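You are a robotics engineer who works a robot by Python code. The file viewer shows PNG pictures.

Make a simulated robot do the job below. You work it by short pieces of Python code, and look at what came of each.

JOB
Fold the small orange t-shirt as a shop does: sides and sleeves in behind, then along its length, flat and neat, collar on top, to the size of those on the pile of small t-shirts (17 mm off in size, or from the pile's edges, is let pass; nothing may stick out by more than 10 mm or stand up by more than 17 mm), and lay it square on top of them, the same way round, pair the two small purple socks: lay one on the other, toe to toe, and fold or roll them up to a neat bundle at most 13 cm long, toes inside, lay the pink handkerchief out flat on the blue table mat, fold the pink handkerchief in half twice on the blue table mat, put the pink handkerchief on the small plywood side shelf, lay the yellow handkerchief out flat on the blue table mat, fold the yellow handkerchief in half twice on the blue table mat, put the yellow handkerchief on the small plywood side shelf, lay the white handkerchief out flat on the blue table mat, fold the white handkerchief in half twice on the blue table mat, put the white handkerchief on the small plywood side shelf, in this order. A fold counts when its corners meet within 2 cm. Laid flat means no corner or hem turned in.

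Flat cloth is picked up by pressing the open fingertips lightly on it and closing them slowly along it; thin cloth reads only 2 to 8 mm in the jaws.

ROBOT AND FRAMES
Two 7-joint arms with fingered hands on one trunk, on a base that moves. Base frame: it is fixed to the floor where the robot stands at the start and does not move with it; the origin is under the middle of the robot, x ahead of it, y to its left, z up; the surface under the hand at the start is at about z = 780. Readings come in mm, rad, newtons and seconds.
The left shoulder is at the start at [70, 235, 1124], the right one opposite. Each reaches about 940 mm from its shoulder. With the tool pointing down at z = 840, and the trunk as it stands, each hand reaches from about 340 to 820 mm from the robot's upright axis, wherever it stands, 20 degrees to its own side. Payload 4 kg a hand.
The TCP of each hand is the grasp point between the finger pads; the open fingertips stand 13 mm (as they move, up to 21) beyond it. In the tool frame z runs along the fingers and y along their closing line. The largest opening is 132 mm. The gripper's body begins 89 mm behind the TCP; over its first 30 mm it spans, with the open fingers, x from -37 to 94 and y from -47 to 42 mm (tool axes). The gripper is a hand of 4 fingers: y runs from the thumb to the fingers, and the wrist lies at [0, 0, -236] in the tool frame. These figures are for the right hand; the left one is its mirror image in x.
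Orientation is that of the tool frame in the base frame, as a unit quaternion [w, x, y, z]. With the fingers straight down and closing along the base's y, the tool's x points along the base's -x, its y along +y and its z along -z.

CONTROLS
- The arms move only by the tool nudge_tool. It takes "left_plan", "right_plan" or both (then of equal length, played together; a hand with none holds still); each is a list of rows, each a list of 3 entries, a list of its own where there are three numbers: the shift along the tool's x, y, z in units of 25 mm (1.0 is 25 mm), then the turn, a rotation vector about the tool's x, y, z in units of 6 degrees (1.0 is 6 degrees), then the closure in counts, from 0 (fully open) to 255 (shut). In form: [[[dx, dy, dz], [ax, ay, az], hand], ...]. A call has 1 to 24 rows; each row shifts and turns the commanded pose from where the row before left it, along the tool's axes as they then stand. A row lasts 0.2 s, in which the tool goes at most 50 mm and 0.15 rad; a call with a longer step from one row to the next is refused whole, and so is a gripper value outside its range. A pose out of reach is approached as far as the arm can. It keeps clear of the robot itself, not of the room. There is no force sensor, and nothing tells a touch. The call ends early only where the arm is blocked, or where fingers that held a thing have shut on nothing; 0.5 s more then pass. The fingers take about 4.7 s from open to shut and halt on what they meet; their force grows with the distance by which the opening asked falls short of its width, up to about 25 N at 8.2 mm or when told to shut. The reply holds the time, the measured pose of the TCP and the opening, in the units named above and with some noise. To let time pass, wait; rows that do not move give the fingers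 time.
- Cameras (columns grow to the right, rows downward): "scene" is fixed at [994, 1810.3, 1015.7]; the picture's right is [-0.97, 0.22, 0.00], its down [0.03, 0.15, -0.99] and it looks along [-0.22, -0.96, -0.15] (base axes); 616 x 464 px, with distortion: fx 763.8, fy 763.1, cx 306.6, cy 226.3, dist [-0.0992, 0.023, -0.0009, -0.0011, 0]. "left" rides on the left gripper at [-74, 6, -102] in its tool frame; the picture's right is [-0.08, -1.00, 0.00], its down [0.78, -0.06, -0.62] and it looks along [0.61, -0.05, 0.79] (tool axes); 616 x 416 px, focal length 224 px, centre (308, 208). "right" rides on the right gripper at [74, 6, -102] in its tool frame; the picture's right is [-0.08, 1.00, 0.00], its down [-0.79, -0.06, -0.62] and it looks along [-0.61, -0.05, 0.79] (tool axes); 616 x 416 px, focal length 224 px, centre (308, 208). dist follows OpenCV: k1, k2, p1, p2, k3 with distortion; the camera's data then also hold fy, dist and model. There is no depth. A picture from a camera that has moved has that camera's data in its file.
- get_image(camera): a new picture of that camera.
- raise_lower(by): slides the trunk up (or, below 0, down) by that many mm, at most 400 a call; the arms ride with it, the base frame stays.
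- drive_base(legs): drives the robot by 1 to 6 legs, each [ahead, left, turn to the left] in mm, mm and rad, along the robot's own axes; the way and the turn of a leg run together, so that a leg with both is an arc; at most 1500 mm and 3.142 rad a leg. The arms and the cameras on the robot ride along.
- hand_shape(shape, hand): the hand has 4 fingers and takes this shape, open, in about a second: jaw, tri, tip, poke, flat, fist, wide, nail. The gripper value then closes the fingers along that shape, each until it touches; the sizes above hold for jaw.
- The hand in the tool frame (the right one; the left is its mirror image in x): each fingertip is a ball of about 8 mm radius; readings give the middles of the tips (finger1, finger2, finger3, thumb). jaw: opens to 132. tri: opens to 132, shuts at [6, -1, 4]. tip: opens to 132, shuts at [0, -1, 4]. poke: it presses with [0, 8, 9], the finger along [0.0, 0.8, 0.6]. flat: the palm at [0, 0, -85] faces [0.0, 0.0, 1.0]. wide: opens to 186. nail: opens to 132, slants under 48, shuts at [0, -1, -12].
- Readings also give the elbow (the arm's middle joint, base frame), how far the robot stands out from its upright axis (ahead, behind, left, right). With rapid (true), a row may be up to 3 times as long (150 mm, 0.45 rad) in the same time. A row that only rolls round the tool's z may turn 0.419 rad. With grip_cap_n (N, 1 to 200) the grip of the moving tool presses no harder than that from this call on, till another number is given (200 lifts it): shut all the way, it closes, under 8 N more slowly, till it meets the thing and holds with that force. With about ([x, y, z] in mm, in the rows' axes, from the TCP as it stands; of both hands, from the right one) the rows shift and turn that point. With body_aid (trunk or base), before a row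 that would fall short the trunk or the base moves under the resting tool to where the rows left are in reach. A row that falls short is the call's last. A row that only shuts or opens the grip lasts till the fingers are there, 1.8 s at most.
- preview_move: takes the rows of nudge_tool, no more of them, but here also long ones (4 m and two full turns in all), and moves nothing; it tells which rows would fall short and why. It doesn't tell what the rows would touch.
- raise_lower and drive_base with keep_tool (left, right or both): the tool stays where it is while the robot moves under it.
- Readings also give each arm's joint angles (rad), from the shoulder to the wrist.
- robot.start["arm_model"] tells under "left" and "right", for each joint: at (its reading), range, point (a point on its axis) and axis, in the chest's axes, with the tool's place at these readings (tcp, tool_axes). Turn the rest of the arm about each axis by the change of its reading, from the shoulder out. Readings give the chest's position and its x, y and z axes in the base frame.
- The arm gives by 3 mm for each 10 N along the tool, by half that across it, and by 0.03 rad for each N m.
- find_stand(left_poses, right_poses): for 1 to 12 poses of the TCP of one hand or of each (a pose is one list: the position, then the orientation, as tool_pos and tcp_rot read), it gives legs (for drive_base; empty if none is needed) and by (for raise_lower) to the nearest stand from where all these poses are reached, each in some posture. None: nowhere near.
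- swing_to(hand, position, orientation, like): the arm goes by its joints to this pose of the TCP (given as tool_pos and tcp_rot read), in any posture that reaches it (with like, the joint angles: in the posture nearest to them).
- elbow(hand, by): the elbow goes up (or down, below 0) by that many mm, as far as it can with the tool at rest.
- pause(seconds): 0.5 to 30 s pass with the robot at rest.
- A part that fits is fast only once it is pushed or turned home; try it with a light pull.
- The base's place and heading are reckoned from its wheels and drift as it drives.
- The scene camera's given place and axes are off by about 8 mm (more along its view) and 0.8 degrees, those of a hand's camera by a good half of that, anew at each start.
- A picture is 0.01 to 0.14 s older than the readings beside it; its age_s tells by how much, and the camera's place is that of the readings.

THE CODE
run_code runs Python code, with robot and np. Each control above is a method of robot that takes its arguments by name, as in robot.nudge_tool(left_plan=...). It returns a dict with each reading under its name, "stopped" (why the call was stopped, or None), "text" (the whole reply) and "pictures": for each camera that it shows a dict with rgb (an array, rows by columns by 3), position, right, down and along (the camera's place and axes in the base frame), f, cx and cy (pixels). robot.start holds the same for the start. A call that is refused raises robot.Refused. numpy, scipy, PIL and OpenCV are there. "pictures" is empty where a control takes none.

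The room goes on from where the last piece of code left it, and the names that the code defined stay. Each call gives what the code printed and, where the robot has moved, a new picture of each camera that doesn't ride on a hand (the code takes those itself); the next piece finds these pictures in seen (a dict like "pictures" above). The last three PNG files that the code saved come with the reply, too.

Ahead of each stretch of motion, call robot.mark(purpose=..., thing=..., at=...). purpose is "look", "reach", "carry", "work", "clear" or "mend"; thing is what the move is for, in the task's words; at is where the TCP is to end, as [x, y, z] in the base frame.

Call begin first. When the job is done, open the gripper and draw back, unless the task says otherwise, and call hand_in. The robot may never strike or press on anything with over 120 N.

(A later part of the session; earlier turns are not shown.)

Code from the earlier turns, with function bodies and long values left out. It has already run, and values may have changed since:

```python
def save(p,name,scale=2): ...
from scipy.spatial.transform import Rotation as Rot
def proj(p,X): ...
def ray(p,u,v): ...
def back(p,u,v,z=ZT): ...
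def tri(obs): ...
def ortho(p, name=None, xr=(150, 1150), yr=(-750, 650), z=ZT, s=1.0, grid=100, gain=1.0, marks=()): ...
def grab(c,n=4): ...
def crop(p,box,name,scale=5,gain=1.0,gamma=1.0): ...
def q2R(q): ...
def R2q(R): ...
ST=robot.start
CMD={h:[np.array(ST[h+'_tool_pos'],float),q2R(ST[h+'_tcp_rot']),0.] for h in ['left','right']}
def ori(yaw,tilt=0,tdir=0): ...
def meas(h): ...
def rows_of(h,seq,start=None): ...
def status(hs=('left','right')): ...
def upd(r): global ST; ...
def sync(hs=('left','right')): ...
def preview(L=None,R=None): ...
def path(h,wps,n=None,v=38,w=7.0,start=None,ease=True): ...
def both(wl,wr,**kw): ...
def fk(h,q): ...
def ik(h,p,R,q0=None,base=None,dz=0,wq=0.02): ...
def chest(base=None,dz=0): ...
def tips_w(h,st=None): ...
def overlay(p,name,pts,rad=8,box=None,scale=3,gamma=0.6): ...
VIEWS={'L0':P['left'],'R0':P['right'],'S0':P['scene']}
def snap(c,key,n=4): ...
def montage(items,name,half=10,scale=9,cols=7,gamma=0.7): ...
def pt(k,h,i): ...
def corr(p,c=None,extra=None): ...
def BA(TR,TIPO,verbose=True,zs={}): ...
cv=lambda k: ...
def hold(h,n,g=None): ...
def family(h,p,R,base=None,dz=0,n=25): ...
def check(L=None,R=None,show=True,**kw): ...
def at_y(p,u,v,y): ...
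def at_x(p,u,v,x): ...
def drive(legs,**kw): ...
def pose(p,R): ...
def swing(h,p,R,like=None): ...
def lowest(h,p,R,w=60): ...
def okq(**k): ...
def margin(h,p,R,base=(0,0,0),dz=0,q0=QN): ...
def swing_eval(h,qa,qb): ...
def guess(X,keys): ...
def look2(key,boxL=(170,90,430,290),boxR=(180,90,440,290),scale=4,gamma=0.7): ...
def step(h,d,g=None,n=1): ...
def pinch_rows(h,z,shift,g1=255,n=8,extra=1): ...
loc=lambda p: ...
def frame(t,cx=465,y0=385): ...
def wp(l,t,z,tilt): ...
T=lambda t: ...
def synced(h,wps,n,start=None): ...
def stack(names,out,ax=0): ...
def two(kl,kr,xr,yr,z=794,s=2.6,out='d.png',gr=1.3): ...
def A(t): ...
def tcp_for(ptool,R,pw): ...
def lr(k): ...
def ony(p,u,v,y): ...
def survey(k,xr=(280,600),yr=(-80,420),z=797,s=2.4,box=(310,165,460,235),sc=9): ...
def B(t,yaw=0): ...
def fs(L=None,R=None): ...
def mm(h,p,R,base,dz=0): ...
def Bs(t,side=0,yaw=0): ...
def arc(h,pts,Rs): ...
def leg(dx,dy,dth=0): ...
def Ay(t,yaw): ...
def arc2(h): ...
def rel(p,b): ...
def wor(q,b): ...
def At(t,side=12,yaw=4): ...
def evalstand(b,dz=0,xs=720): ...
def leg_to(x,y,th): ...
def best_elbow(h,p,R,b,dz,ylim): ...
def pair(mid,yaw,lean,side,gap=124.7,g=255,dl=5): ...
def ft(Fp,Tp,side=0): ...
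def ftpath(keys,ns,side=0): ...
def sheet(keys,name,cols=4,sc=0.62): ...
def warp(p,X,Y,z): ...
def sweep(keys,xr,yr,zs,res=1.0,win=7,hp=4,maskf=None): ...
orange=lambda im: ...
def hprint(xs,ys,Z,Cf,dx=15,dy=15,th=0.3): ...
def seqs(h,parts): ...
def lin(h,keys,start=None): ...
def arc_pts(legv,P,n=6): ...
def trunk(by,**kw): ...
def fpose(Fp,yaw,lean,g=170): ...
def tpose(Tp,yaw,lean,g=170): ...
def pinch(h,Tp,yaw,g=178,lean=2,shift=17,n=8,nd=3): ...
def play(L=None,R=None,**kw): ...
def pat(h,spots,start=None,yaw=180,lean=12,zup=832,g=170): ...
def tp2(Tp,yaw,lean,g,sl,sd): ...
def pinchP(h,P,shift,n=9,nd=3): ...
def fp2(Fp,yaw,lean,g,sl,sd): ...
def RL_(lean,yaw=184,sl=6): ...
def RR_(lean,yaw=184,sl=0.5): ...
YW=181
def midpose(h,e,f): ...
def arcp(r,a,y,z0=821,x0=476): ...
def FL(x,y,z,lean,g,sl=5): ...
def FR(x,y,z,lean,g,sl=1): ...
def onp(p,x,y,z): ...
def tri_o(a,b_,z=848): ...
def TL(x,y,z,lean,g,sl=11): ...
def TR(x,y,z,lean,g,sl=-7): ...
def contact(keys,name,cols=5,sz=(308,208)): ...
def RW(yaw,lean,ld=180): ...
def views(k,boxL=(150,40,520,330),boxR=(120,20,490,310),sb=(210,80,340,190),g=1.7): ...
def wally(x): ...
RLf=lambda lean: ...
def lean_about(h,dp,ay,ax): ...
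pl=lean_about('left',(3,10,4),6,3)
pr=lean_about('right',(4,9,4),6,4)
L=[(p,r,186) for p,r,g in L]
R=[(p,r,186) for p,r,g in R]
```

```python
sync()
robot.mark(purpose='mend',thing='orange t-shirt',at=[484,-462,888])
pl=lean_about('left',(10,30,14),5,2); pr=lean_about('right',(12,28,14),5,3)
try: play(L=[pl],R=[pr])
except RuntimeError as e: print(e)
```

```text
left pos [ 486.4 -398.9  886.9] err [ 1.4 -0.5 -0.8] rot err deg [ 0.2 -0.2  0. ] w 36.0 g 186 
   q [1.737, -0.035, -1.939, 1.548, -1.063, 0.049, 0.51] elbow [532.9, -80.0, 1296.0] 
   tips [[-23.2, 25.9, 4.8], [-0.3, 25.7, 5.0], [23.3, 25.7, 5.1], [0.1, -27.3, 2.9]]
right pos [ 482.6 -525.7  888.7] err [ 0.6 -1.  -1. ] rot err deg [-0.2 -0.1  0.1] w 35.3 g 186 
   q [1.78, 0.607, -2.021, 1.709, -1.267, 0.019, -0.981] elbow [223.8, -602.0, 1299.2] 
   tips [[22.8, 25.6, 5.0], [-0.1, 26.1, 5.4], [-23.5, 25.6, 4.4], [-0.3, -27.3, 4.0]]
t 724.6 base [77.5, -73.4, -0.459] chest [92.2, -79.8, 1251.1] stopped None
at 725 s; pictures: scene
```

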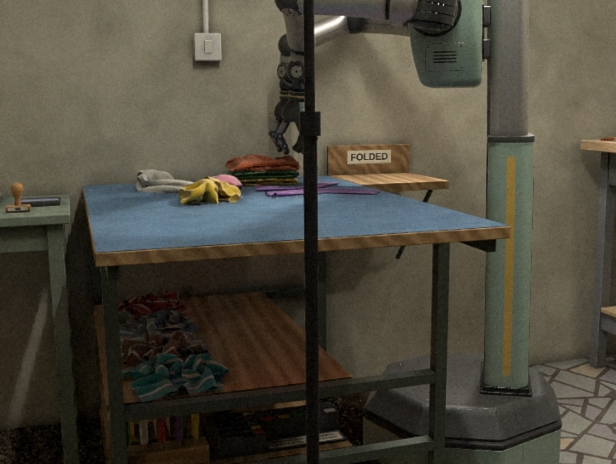

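```python
snap('left','L183',n=10); snap('right','R183',n=10); snap('scene','S183',n=20); lr('183')
two('L183','R183',(430,740),(-660,-340),z=850,s=2.8,gr=1.4)
crop(VIEWS['S183'],(205,135,315,195),'s.png',scale=11,gamma=0.6)
```

```text
at 725 s; pictures: _b.png, d.png, s.png
```

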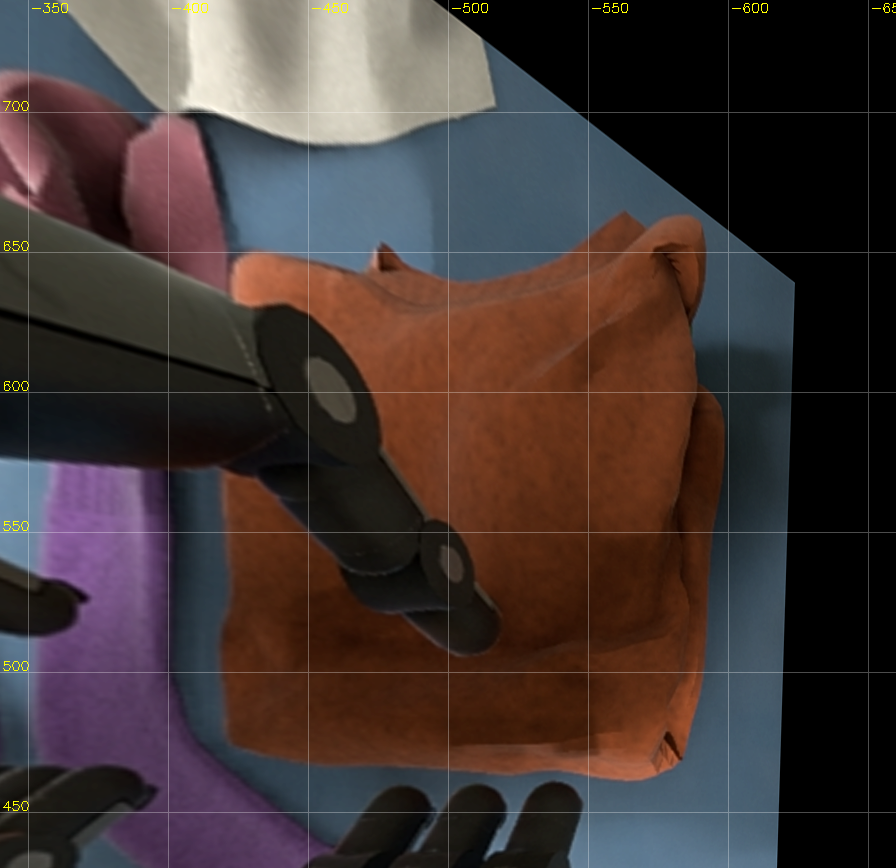

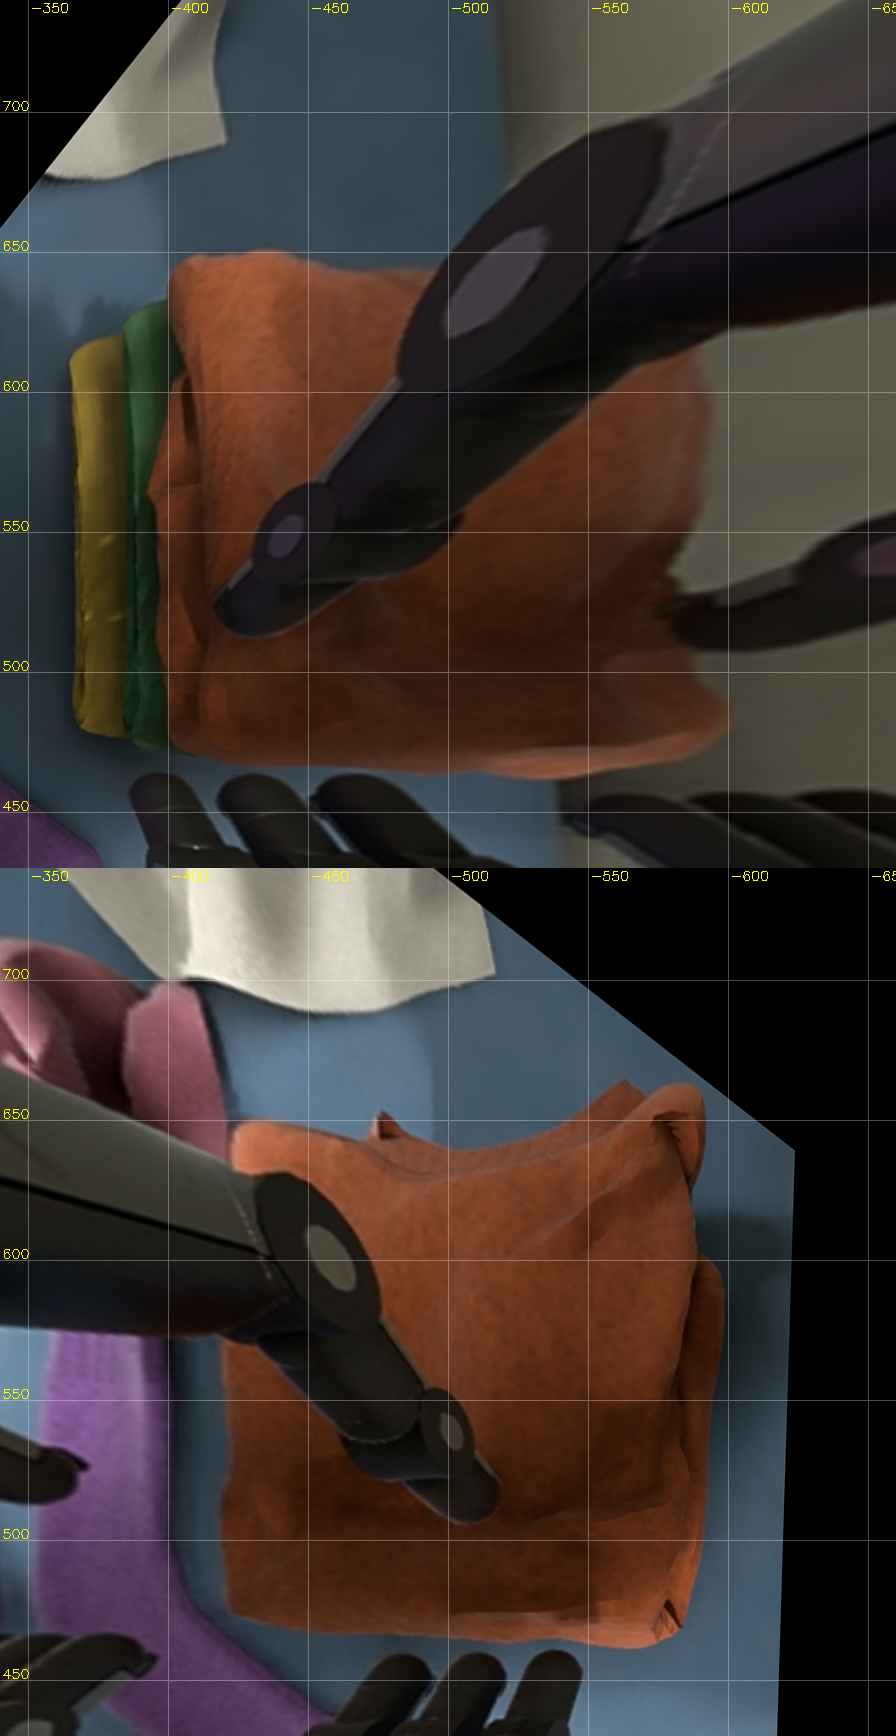

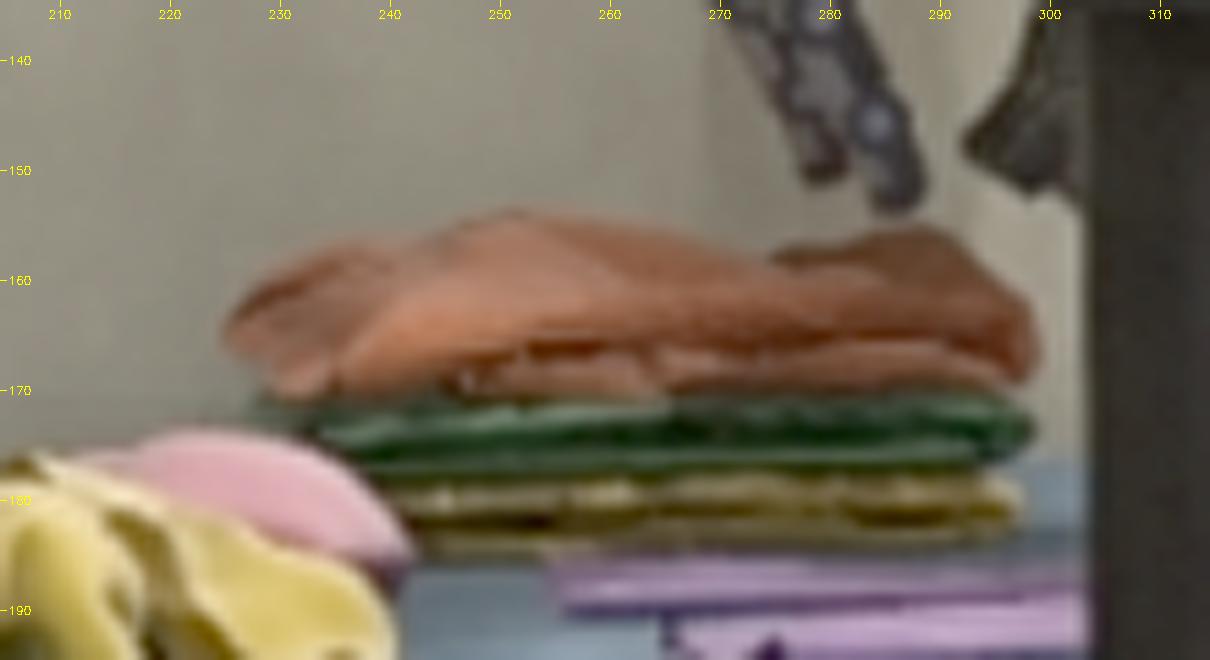

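```python
robot.mark(purpose='work',thing='orange t-shirt',at=[594,-508,850])
wl=[((480,-350,930),ori(178,8,270),120),((470,-280,980),ori(170,4,270),60)]
wr=[FR(520,-515,900,1,195,-3),FR(571,-508,890,0,200,-1)]
L=synced('left',wl,7); R=synced('right',wr,7)
R+=path('right',[FR(571,-508,843,0,200,0)],n=5,start=R[-1]); R+=[R[-1]]*4
R+=path('right',[FR(571,-510,900,0,200,0)],n=4,start=R[-1])
ok=check(L=L,R=R,show=False); print(ok)
if ok:
    play(L=L,R=R)
    snap('left','L184',n=10); snap('right','R184',n=10); snap('scene','S184',n=20); lr('184')
    crop(VIEWS['S184'],(205,135,315,195),'s.png',scale=11,gamma=0.6)
```

```text
True
left pos [ 470.4 -281.9  979.9] err [ 0.4 -1.9 -0.1] rot err deg [ 0.1 -0.4  0.4] w 100.4 g 60 
   q [1.957, 0.211, -1.84, 1.965, -1.208, 0.218, 0.476] elbow [552.9, 4.1, 1371.1] 
   tips [[-22.9, 57.7, 5.6], [0.0, 58.0, 6.2], [21.9, 58.0, 5.6], [-0.1, -60.2, 4.3]]
right pos [ 593.1 -512.5  904.1] err [-0.4 -2.9 -0.9] rot err deg [0.1 0.1 0.1] w 28.0 g 200 
   q [1.73, 0.318, -1.993, 1.147, -1.281, 0.279, -1.21] elbow [300.9, -535.1, 1290.0] 
   tips [[22.7, 23.6, 6.6], [-0.1, 22.2, 5.4], [-22.4, 22.0, 5.6], [0.3, -23.4, 3.5]]
t 729.8 base [77.5, -73.4, -0.459] chest [92.1, -79.9, 1250.1] stopped None
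at 730 s; pictures: scene, lr.png, s.png
```

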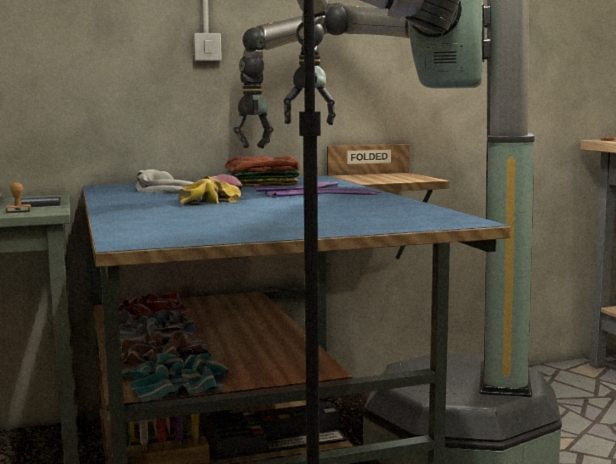

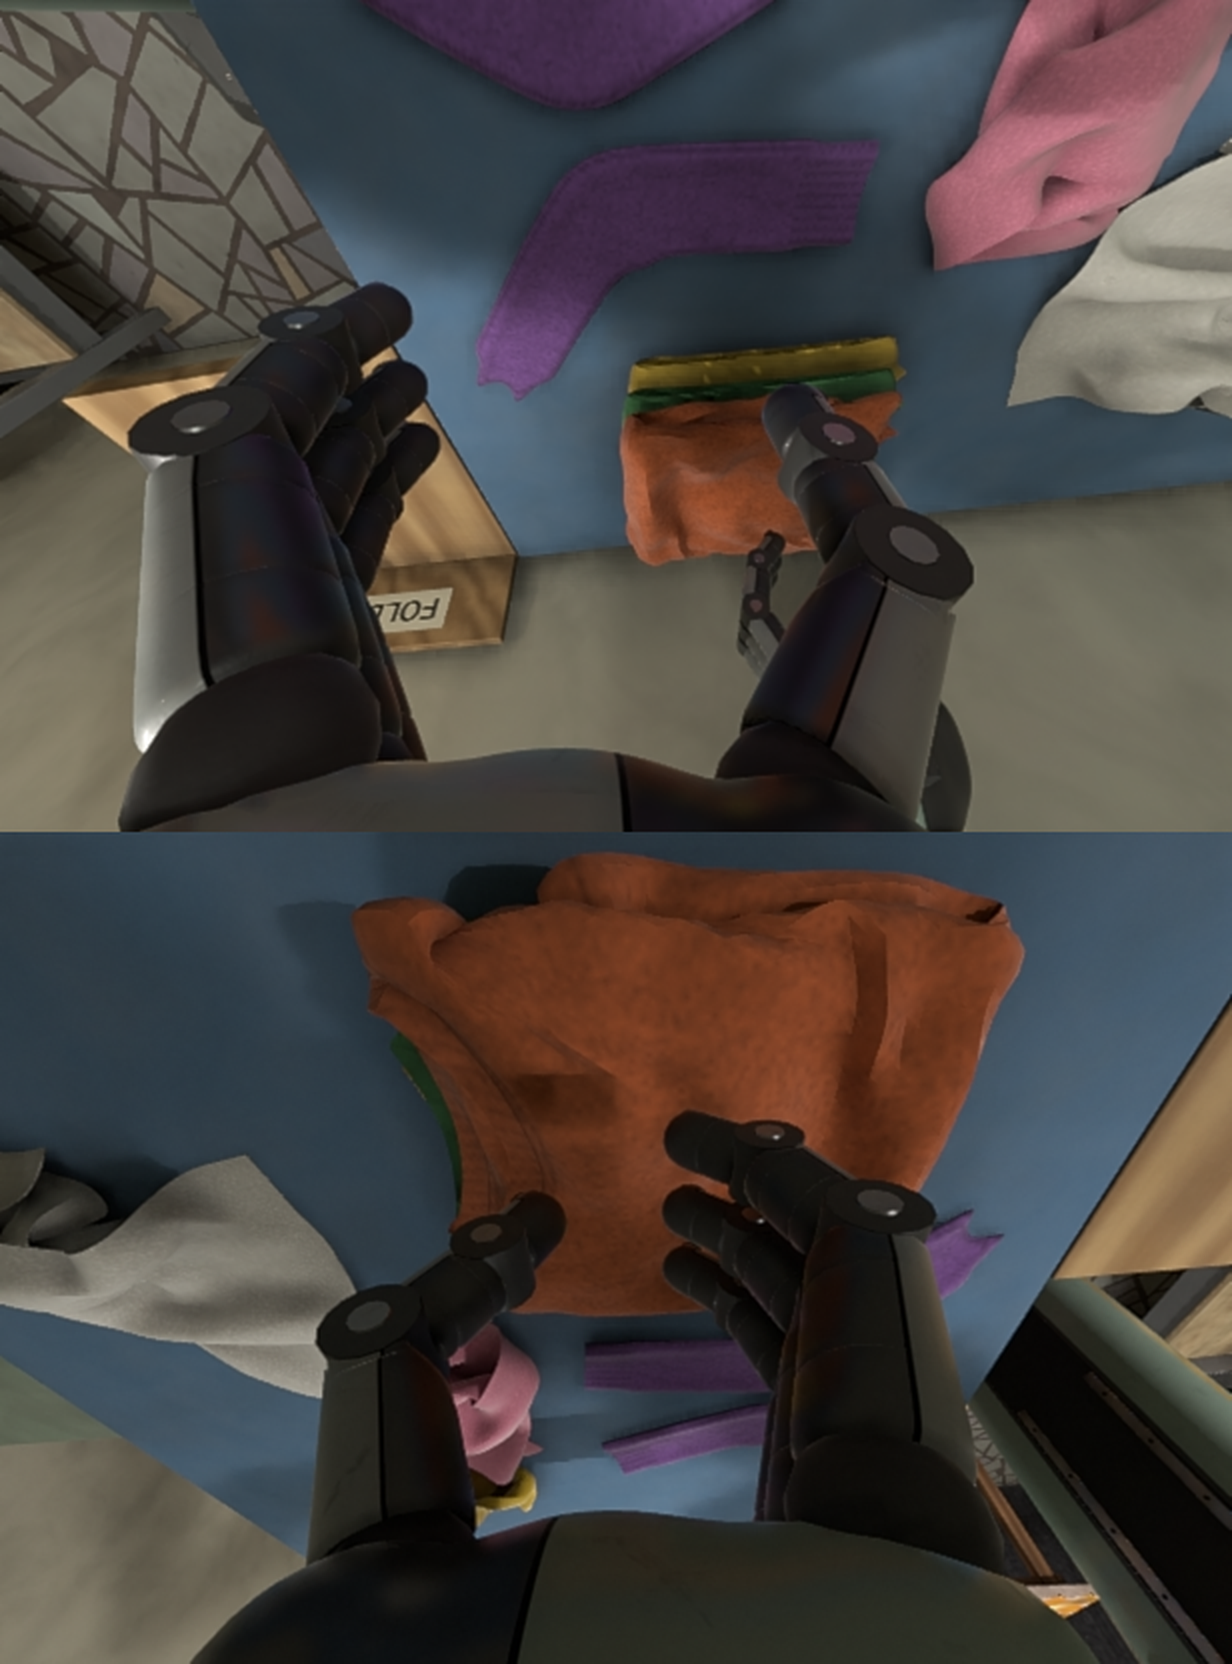

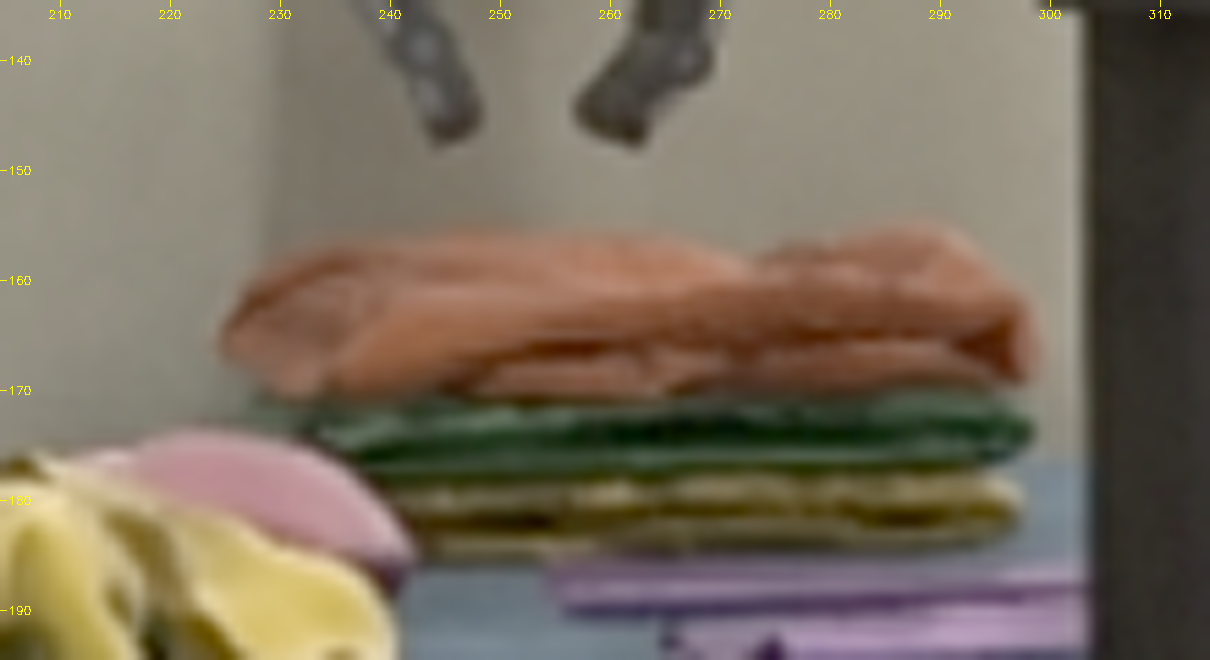

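```python
r=cv('R184')
pts=[(1024,955),(1007,905),(930,880),(800,880),(700,868),(600,853),(545,880),(440,905),(380,900),(353,910),(370,1005),(920,1185)]
for u,v in pts: print((u,v),[np.round(back(r,u/2,(v-832)/2,z),0)[:2] for z in (828,838,848)])
ortho(r,'r.png',z=832,xr=(430,730),yr=(-640,-380),s=3.5,grid=20,gain=1.5)
ortho(cv('R173'),'l.png',z=815,xr=(430,730),yr=(-640,-380),s=3.5,grid=20,gain=1.5)
```

```text
(1024, 955) [array([ 448., -566.]), array([ 455., -567.]), array([ 463., -568.])]
(1007, 905) [array([ 460., -580.]), array([ 467., -580.]), array([ 474., -581.])]
(930, 880) [array([ 488., -588.]), array([ 494., -588.]), array([ 499., -588.])]
(800, 880) [array([ 530., -589.]), array([ 533., -589.]), array([ 536., -589.])]
(700, 868) [array([ 562., -594.]), array([ 563., -593.]), array([ 565., -593.])]
(600, 853) [array([ 593., -598.]), array([ 593., -598.]), array([ 592., -597.])]
(545, 880) [array([ 611., -593.]), array([ 609., -592.]), array([ 608., -592.])]
(440, 905) [array([ 646., -588.]), array([ 643., -588.]), array([ 640., -588.])]
(380, 900) [array([ 665., -590.]), array([ 661., -590.]), array([ 656., -590.])]
(353, 910) [array([ 674., -588.]), array([ 670., -588.]), array([ 665., -588.])]
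(370, 1005) [array([ 679., -560.]), array([ 674., -562.]), array([ 670., -563.])]
(920, 1185) [array([ 450., -475.]), array([ 457., -481.]), array([ 465., -487.])]
at 730 s; pictures: r.png, l.png
```

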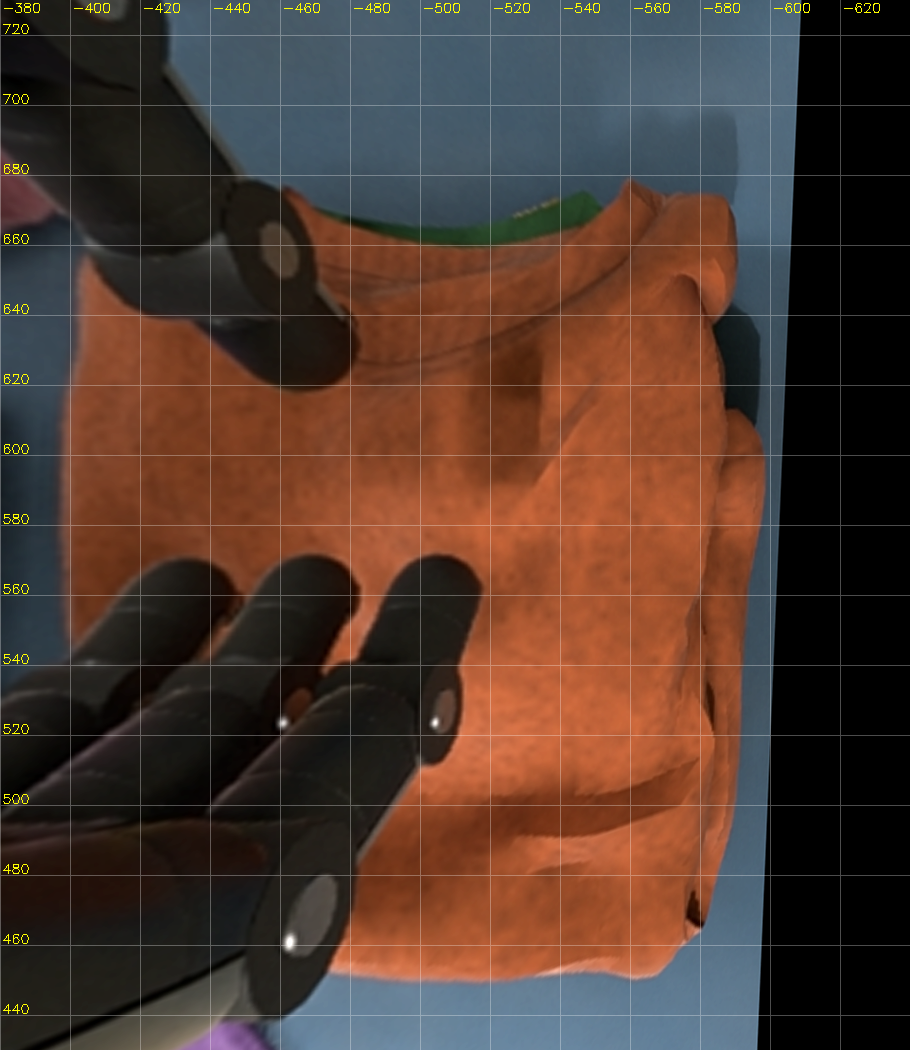

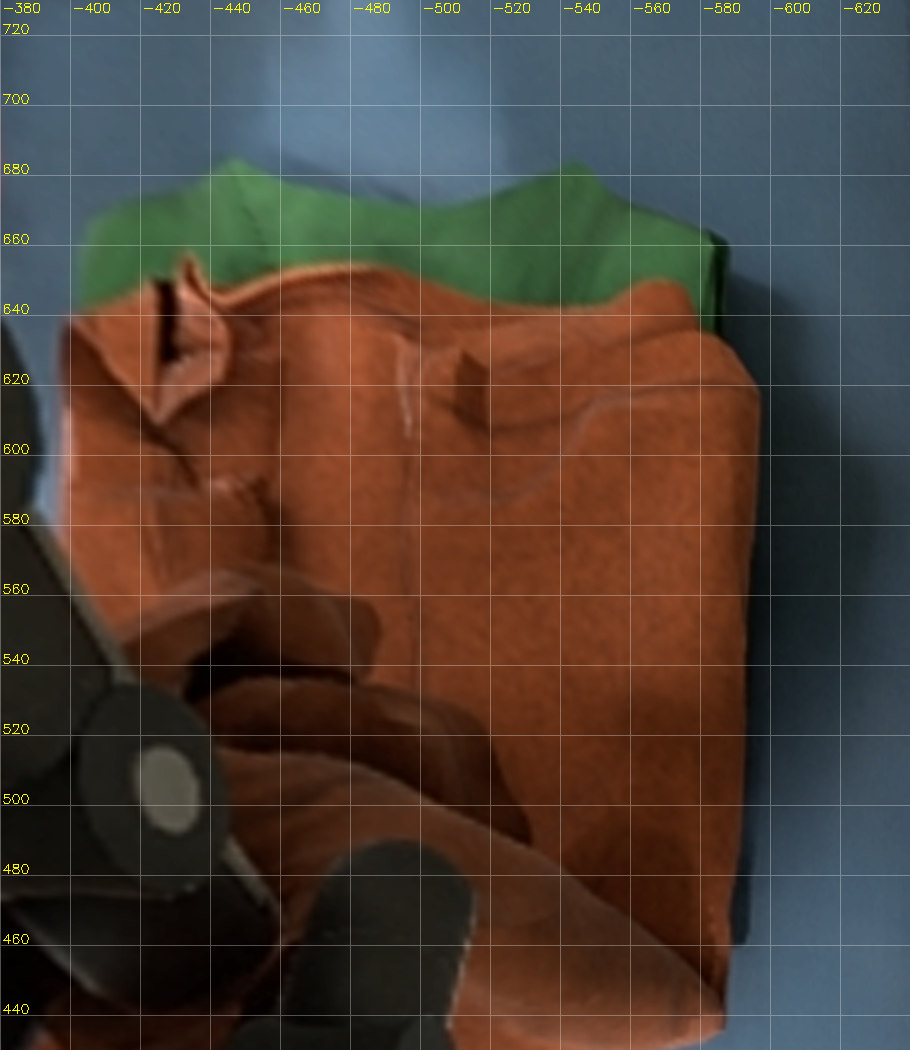

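```python
robot.mark(purpose='work',thing='orange t-shirt',at=[525,-470,848])
def patR(x,y,g,sl,start,zd=842,n0=4):
    s=path('right',[FR(x,y,882,0,g,sl)],n=n0,start=start)
    s+=lin('right',[FR(x+1,y,852,0,g,sl)+(2,),FR(x+3,y+1,zd,0,g,sl)+(2,),FR(x+3,y+1,zd,0,g,sl)+(2,),FR(x+3,y+1,884,0,g,sl)+(2,)],start=s[-1]); return s
R=patR(487,-532,150,-3,CMD['right'],n0=5); R+=patR(487,-468,150,0,R[-1],n0=3)
b=tuple(ST['robot x, y, heading'])
r_=robot.preview_move(right_plan=rows_of('right',R[:9])); print(r_['text'][:600])
```

```text
every row is in reach
right fingertips at the last pose, as now bent (base frame): [[502.0, -556.0, 841.0], [503.0, -533.0, 841.0], [502.0, -510.0, 839.0], [549.0, -532.0, 842.0]]
at 730 s; pictures: scene
```

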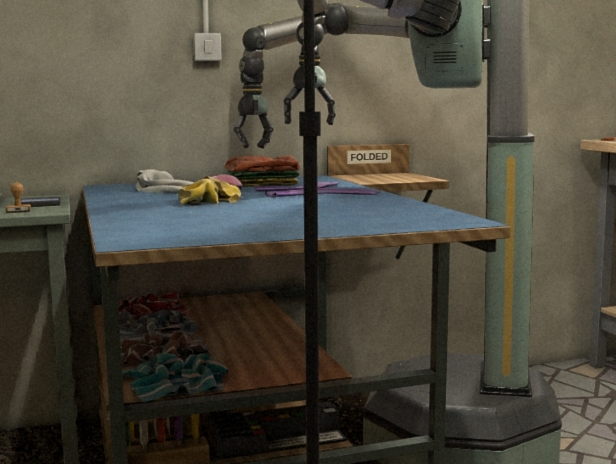

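```python
R+=path('right',[((540,-470,960),RR_(0,YW,-2),60)],n=5,start=R[-1])
play(R=R)
snap('left','L185',n=10); snap('right','R185',n=10); snap('scene','S185',n=20); lr('185')
ortho(cv('R185'),'r.png',z=840,xr=(430,730),yr=(-640,-380),s=3.5,grid=20,gain=1.5)
crop(VIEWS['S185'],(205,135,315,195),'s.png',scale=11,gamma=0.6)
```

```text
right pos [ 539.1 -472.4  958.9] err [-0.9 -2.4 -1.1] rot err deg [ 0.3 -0.2 -0. ] w 99.8 g 60 
   q [1.929, 0.419, -2.049, 1.573, -1.251, 0.286, -0.922] elbow [263.9, -555.8, 1352.0] 
   tips [[23.4, 57.8, 6.1], [0.2, 57.7, 5.2], [-23.1, 57.6, 6.9], [-0.1, -59.0, 4.0]]
t 736.4 base [77.5, -73.4, -0.459] chest [92.0, -79.7, 1251.5] stopped None
at 736 s; pictures: scene, lr.png, r.png, s.png
```

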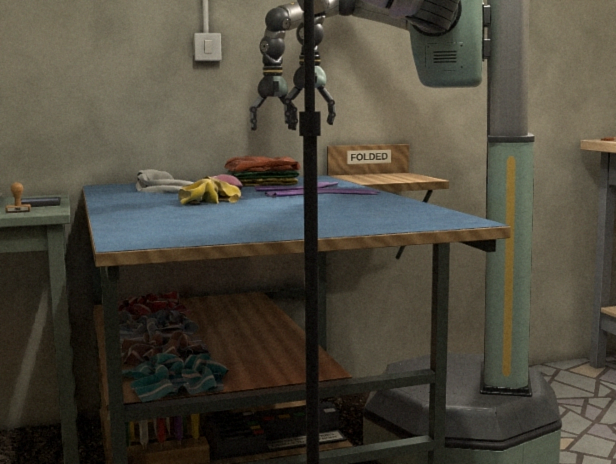

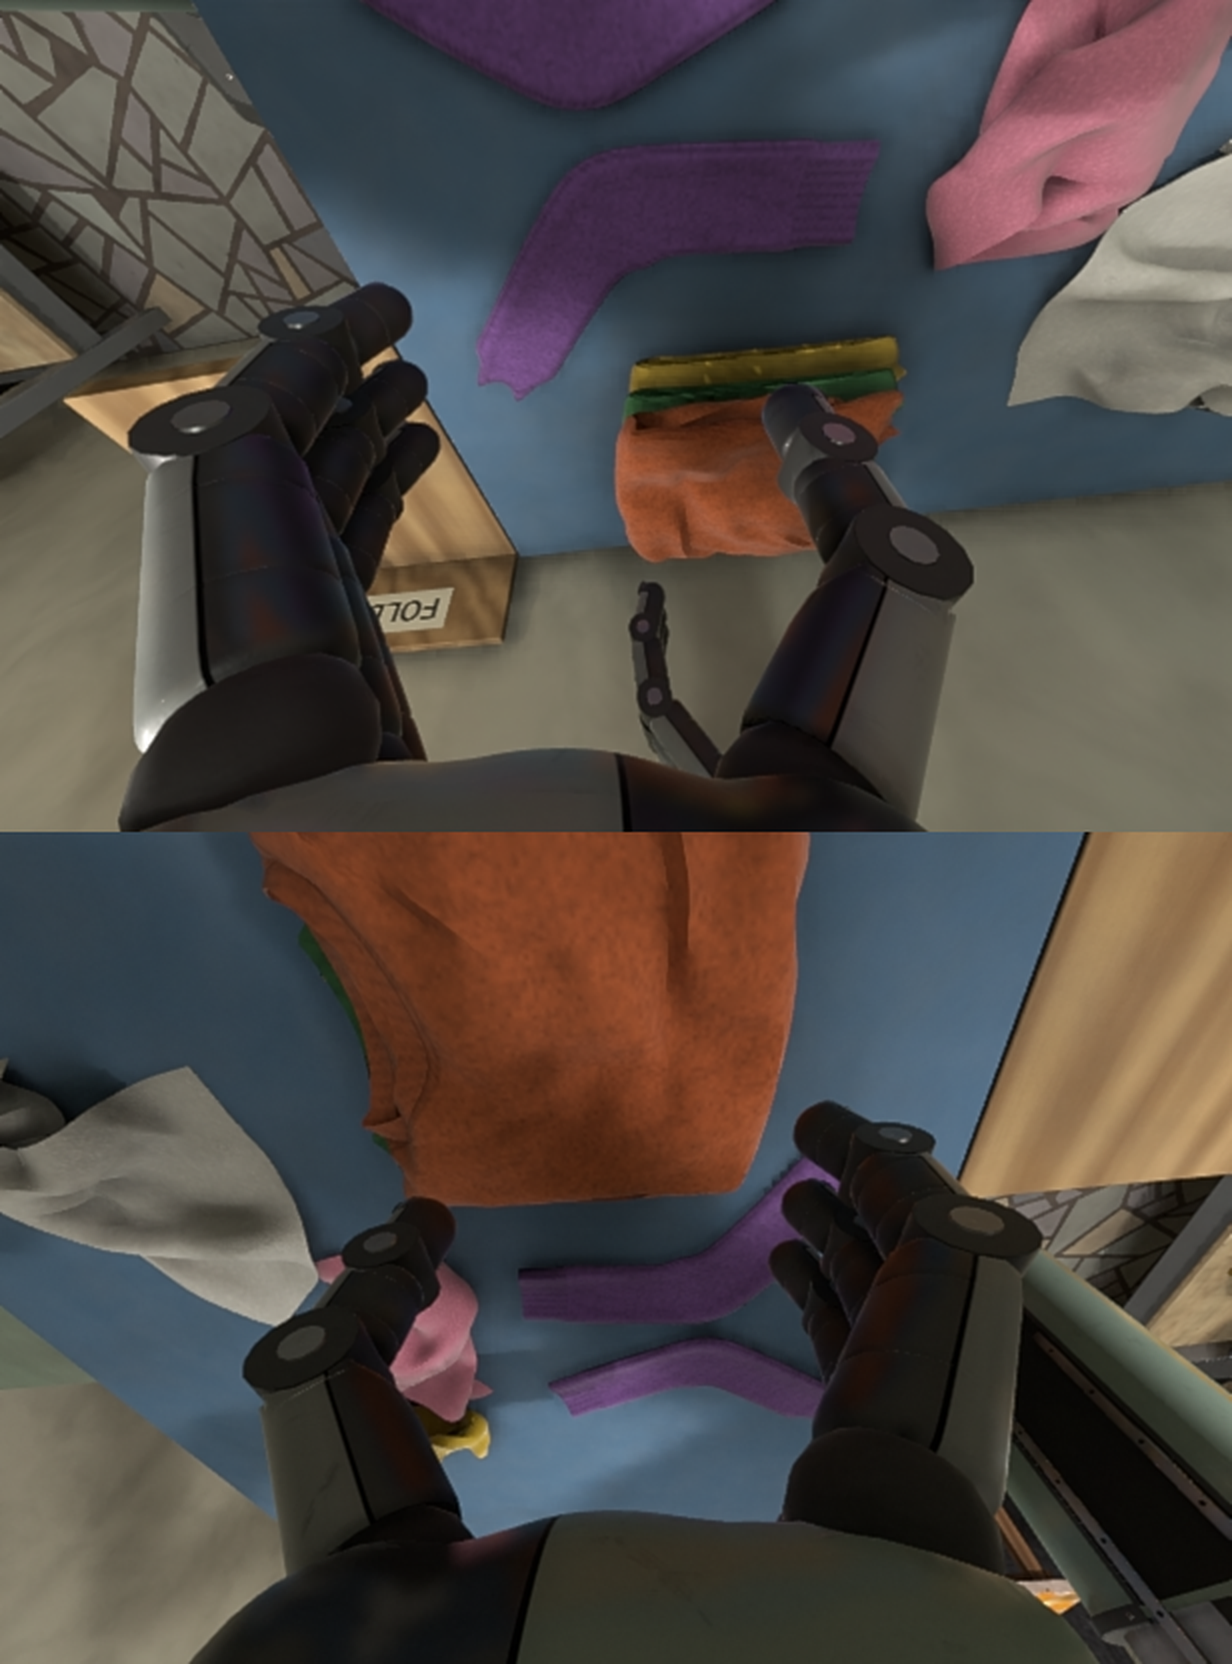

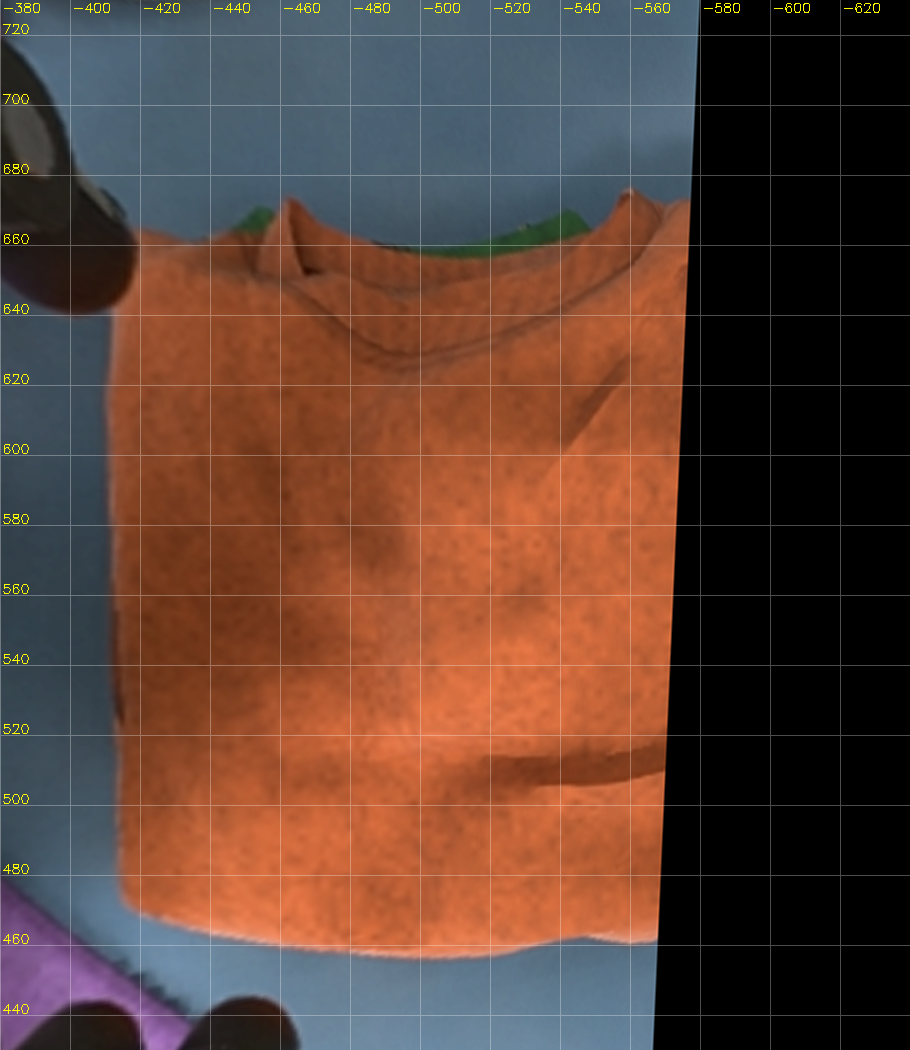

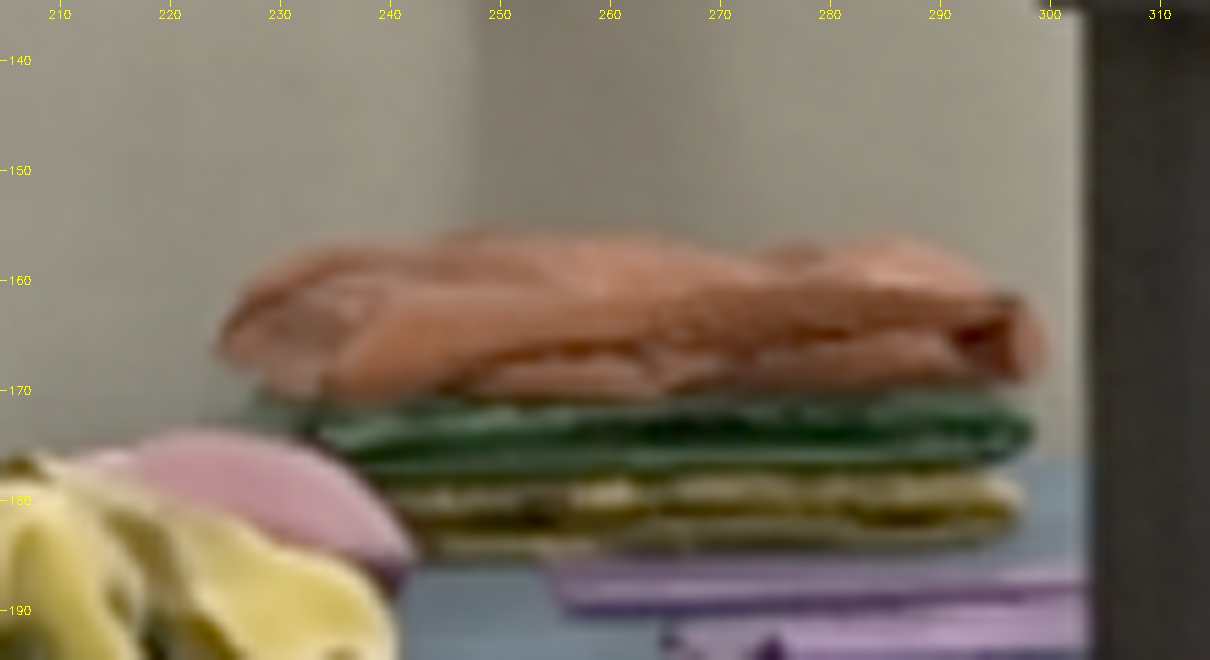

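```python
ortho(cv('L185'),'l.png',z=787,xr=(280,800),yr=(-460,-40),s=2.4,grid=50,gain=1.5)
ortho(cv('R185'),'r.png',z=787,xr=(280,800),yr=(-460,-40),s=2.4,grid=50,gain=1.5)
for b in ((-50,-80,0.0),(-20,-80,-0.1),(-30,-40,-0.2)):
  for dz in (0,80):
    print(b,dz,[mm('right',np.array(p,float),ori(yw),b,dz) for p,yw in (((620,-315,797),177),((470,-300,1090),177),((430,-200,1110),100),((380,-150,1080),20),((500,-165,950),20),((615,-142,805),25),((350,-115,800),140),((470,-200,810),140))],
      [mm('left',np.array(p,float),ori(yw),b,dz) for p,yw in (((350,-115,800),140),((470,-200,810),140),((610,-142,800),205),((450,0,900),180))])
```

```text
(-50, -80, 0.0) 0 [0.35, 0.28, 0.35, 0.09, 0.35, 0.34, 0.35, 0.41] [0.35, 0.16, -0.08, 0.35]
(-50, -80, 0.0) 80 [0.35, 0.32, 0.35, 0.07, 0.35, 0.19, 0.43, 0.4] [0.4, 0.12, -0.29, 0.35]
(-20, -80, -0.1) 0 [0.35, 0.33, 0.35, 0.06, 0.35, 0.25, 0.35, 0.39] [0.35, 0.32, 0.29, 0.35]
(-20, -80, -0.1) 80 [0.35, 0.35, 0.35, 0.05, 0.35, 0.22, 0.39, 0.4] [0.38, 0.3, 0.16, 0.35]
(-30, -40, -0.2) 0 [0.35, 0.33, 0.35, 0.21, 0.35, 0.15, 0.35, 0.4] [0.35, 0.34, 0.32, 0.35]
(-30, -40, -0.2) 80 [0.0, 0.35, 0.35, 0.2, 0.35, 0.13, 0.41, 0.37] [0.4, 0.31, 0.18, 0.35]
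at 736 s; pictures: l.png, r.png
```

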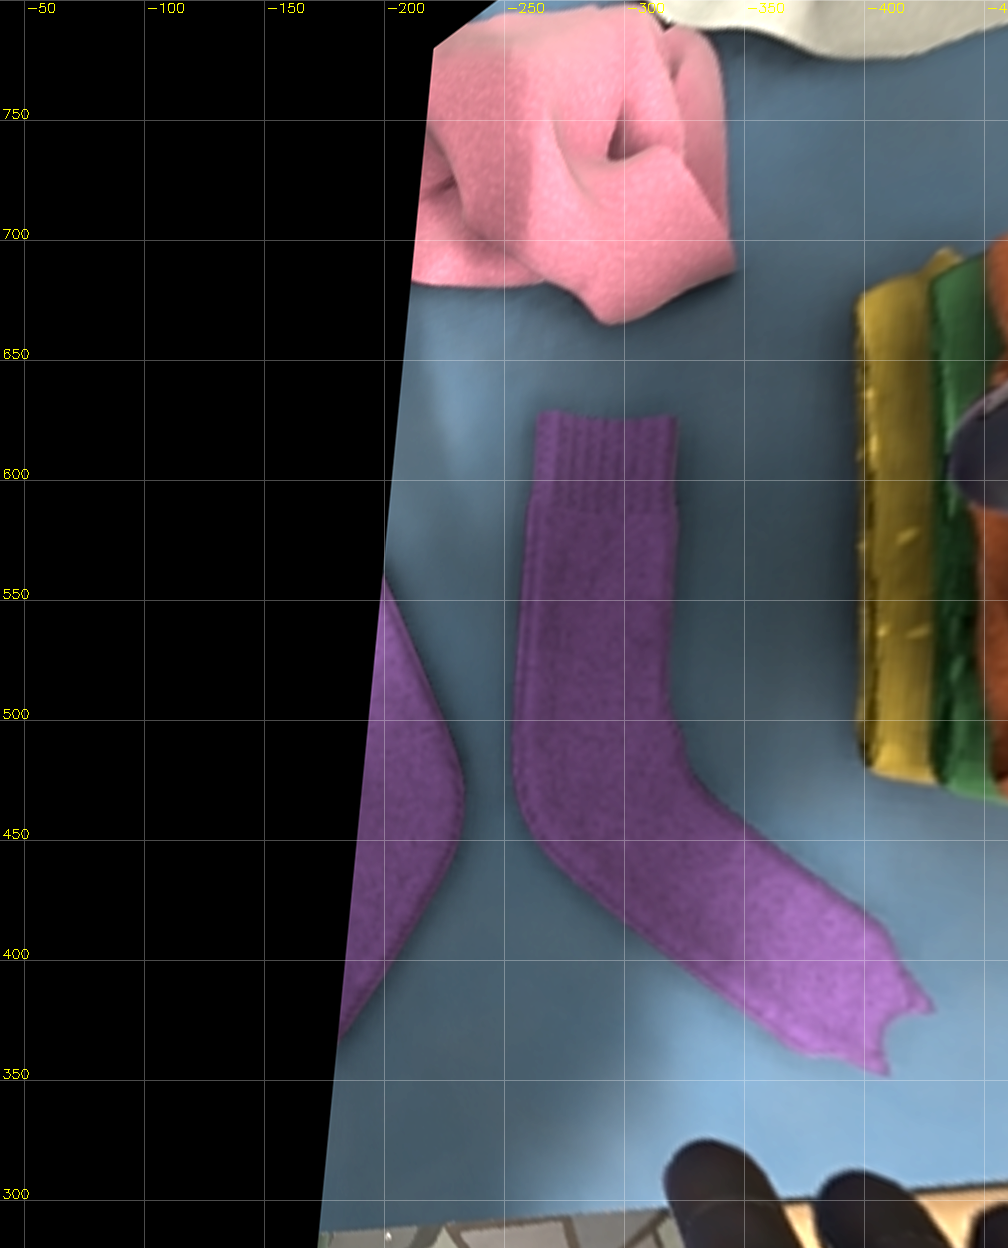

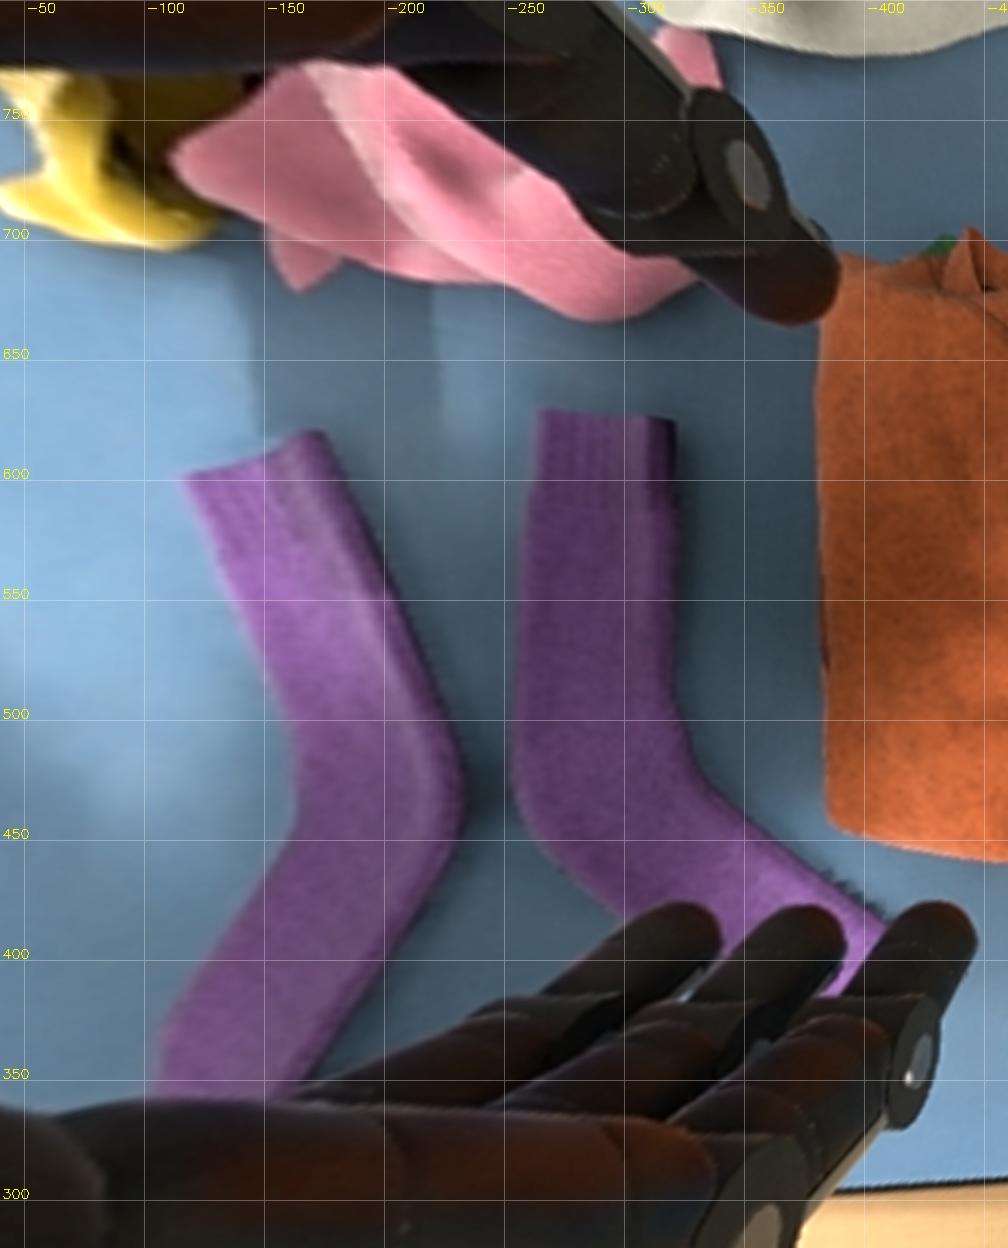

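```python
robot.mark(purpose='reach',thing='small purple socks',at=[532,-299,959])
drive([leg_to(-28,-62,-0.15)])
snap('left','L186',n=8); snap('right','R186',n=8); snap('scene','S186',n=12)
ortho(cv('L186'),'l.png',z=787,xr=(270,800),yr=(-460,-20),s=2.2,grid=50,gain=1.5)
ortho(cv('R186'),'r.png',z=787,xr=(270,800),yr=(-460,-20),s=2.2,grid=50,gain=1.5)
```

```text
['robot x, y, heading: [-22.7, -58.3, -0.157]', 'stands out: [660.0, 290.0, 350.0, 420.0]']
left pos [ 413.  -145.8  980.4] err [0. 0. 0.] rot err deg [0. 0. 0.] w 100.4 g 60 
   q [1.946, 0.192, -1.85, 1.927, -1.203, 0.225, 0.449] elbow [410.0, 145.0, 1369.0] 
   tips [[-22.9, 57.7, 5.6], [0.0, 58.0, 6.2], [21.9, 58.0, 5.6], [-0.1, -60.2, 4.3]]
right pos [ 535.1 -307.1  958.9] err [0. 0. 0.] rot err deg [0. 0. 0.] w 100.4 g 60 
   q [1.918, 0.415, -2.059, 1.539, -1.244, 0.295, -0.948] elbow [297.9, -468.0, 1348.1] 
   tips [[23.4, 57.8, 6.1], [0.1, 59.4, 4.6], [-23.1, 57.6, 6.9], [-0.1, -59.0, 4.0]]
t 738.3 base [-22.7, -58.3, -0.157] chest [-13.7, -55.5, 1252.6] stopped None
at 738 s; pictures: scene, l.png, r.png
```

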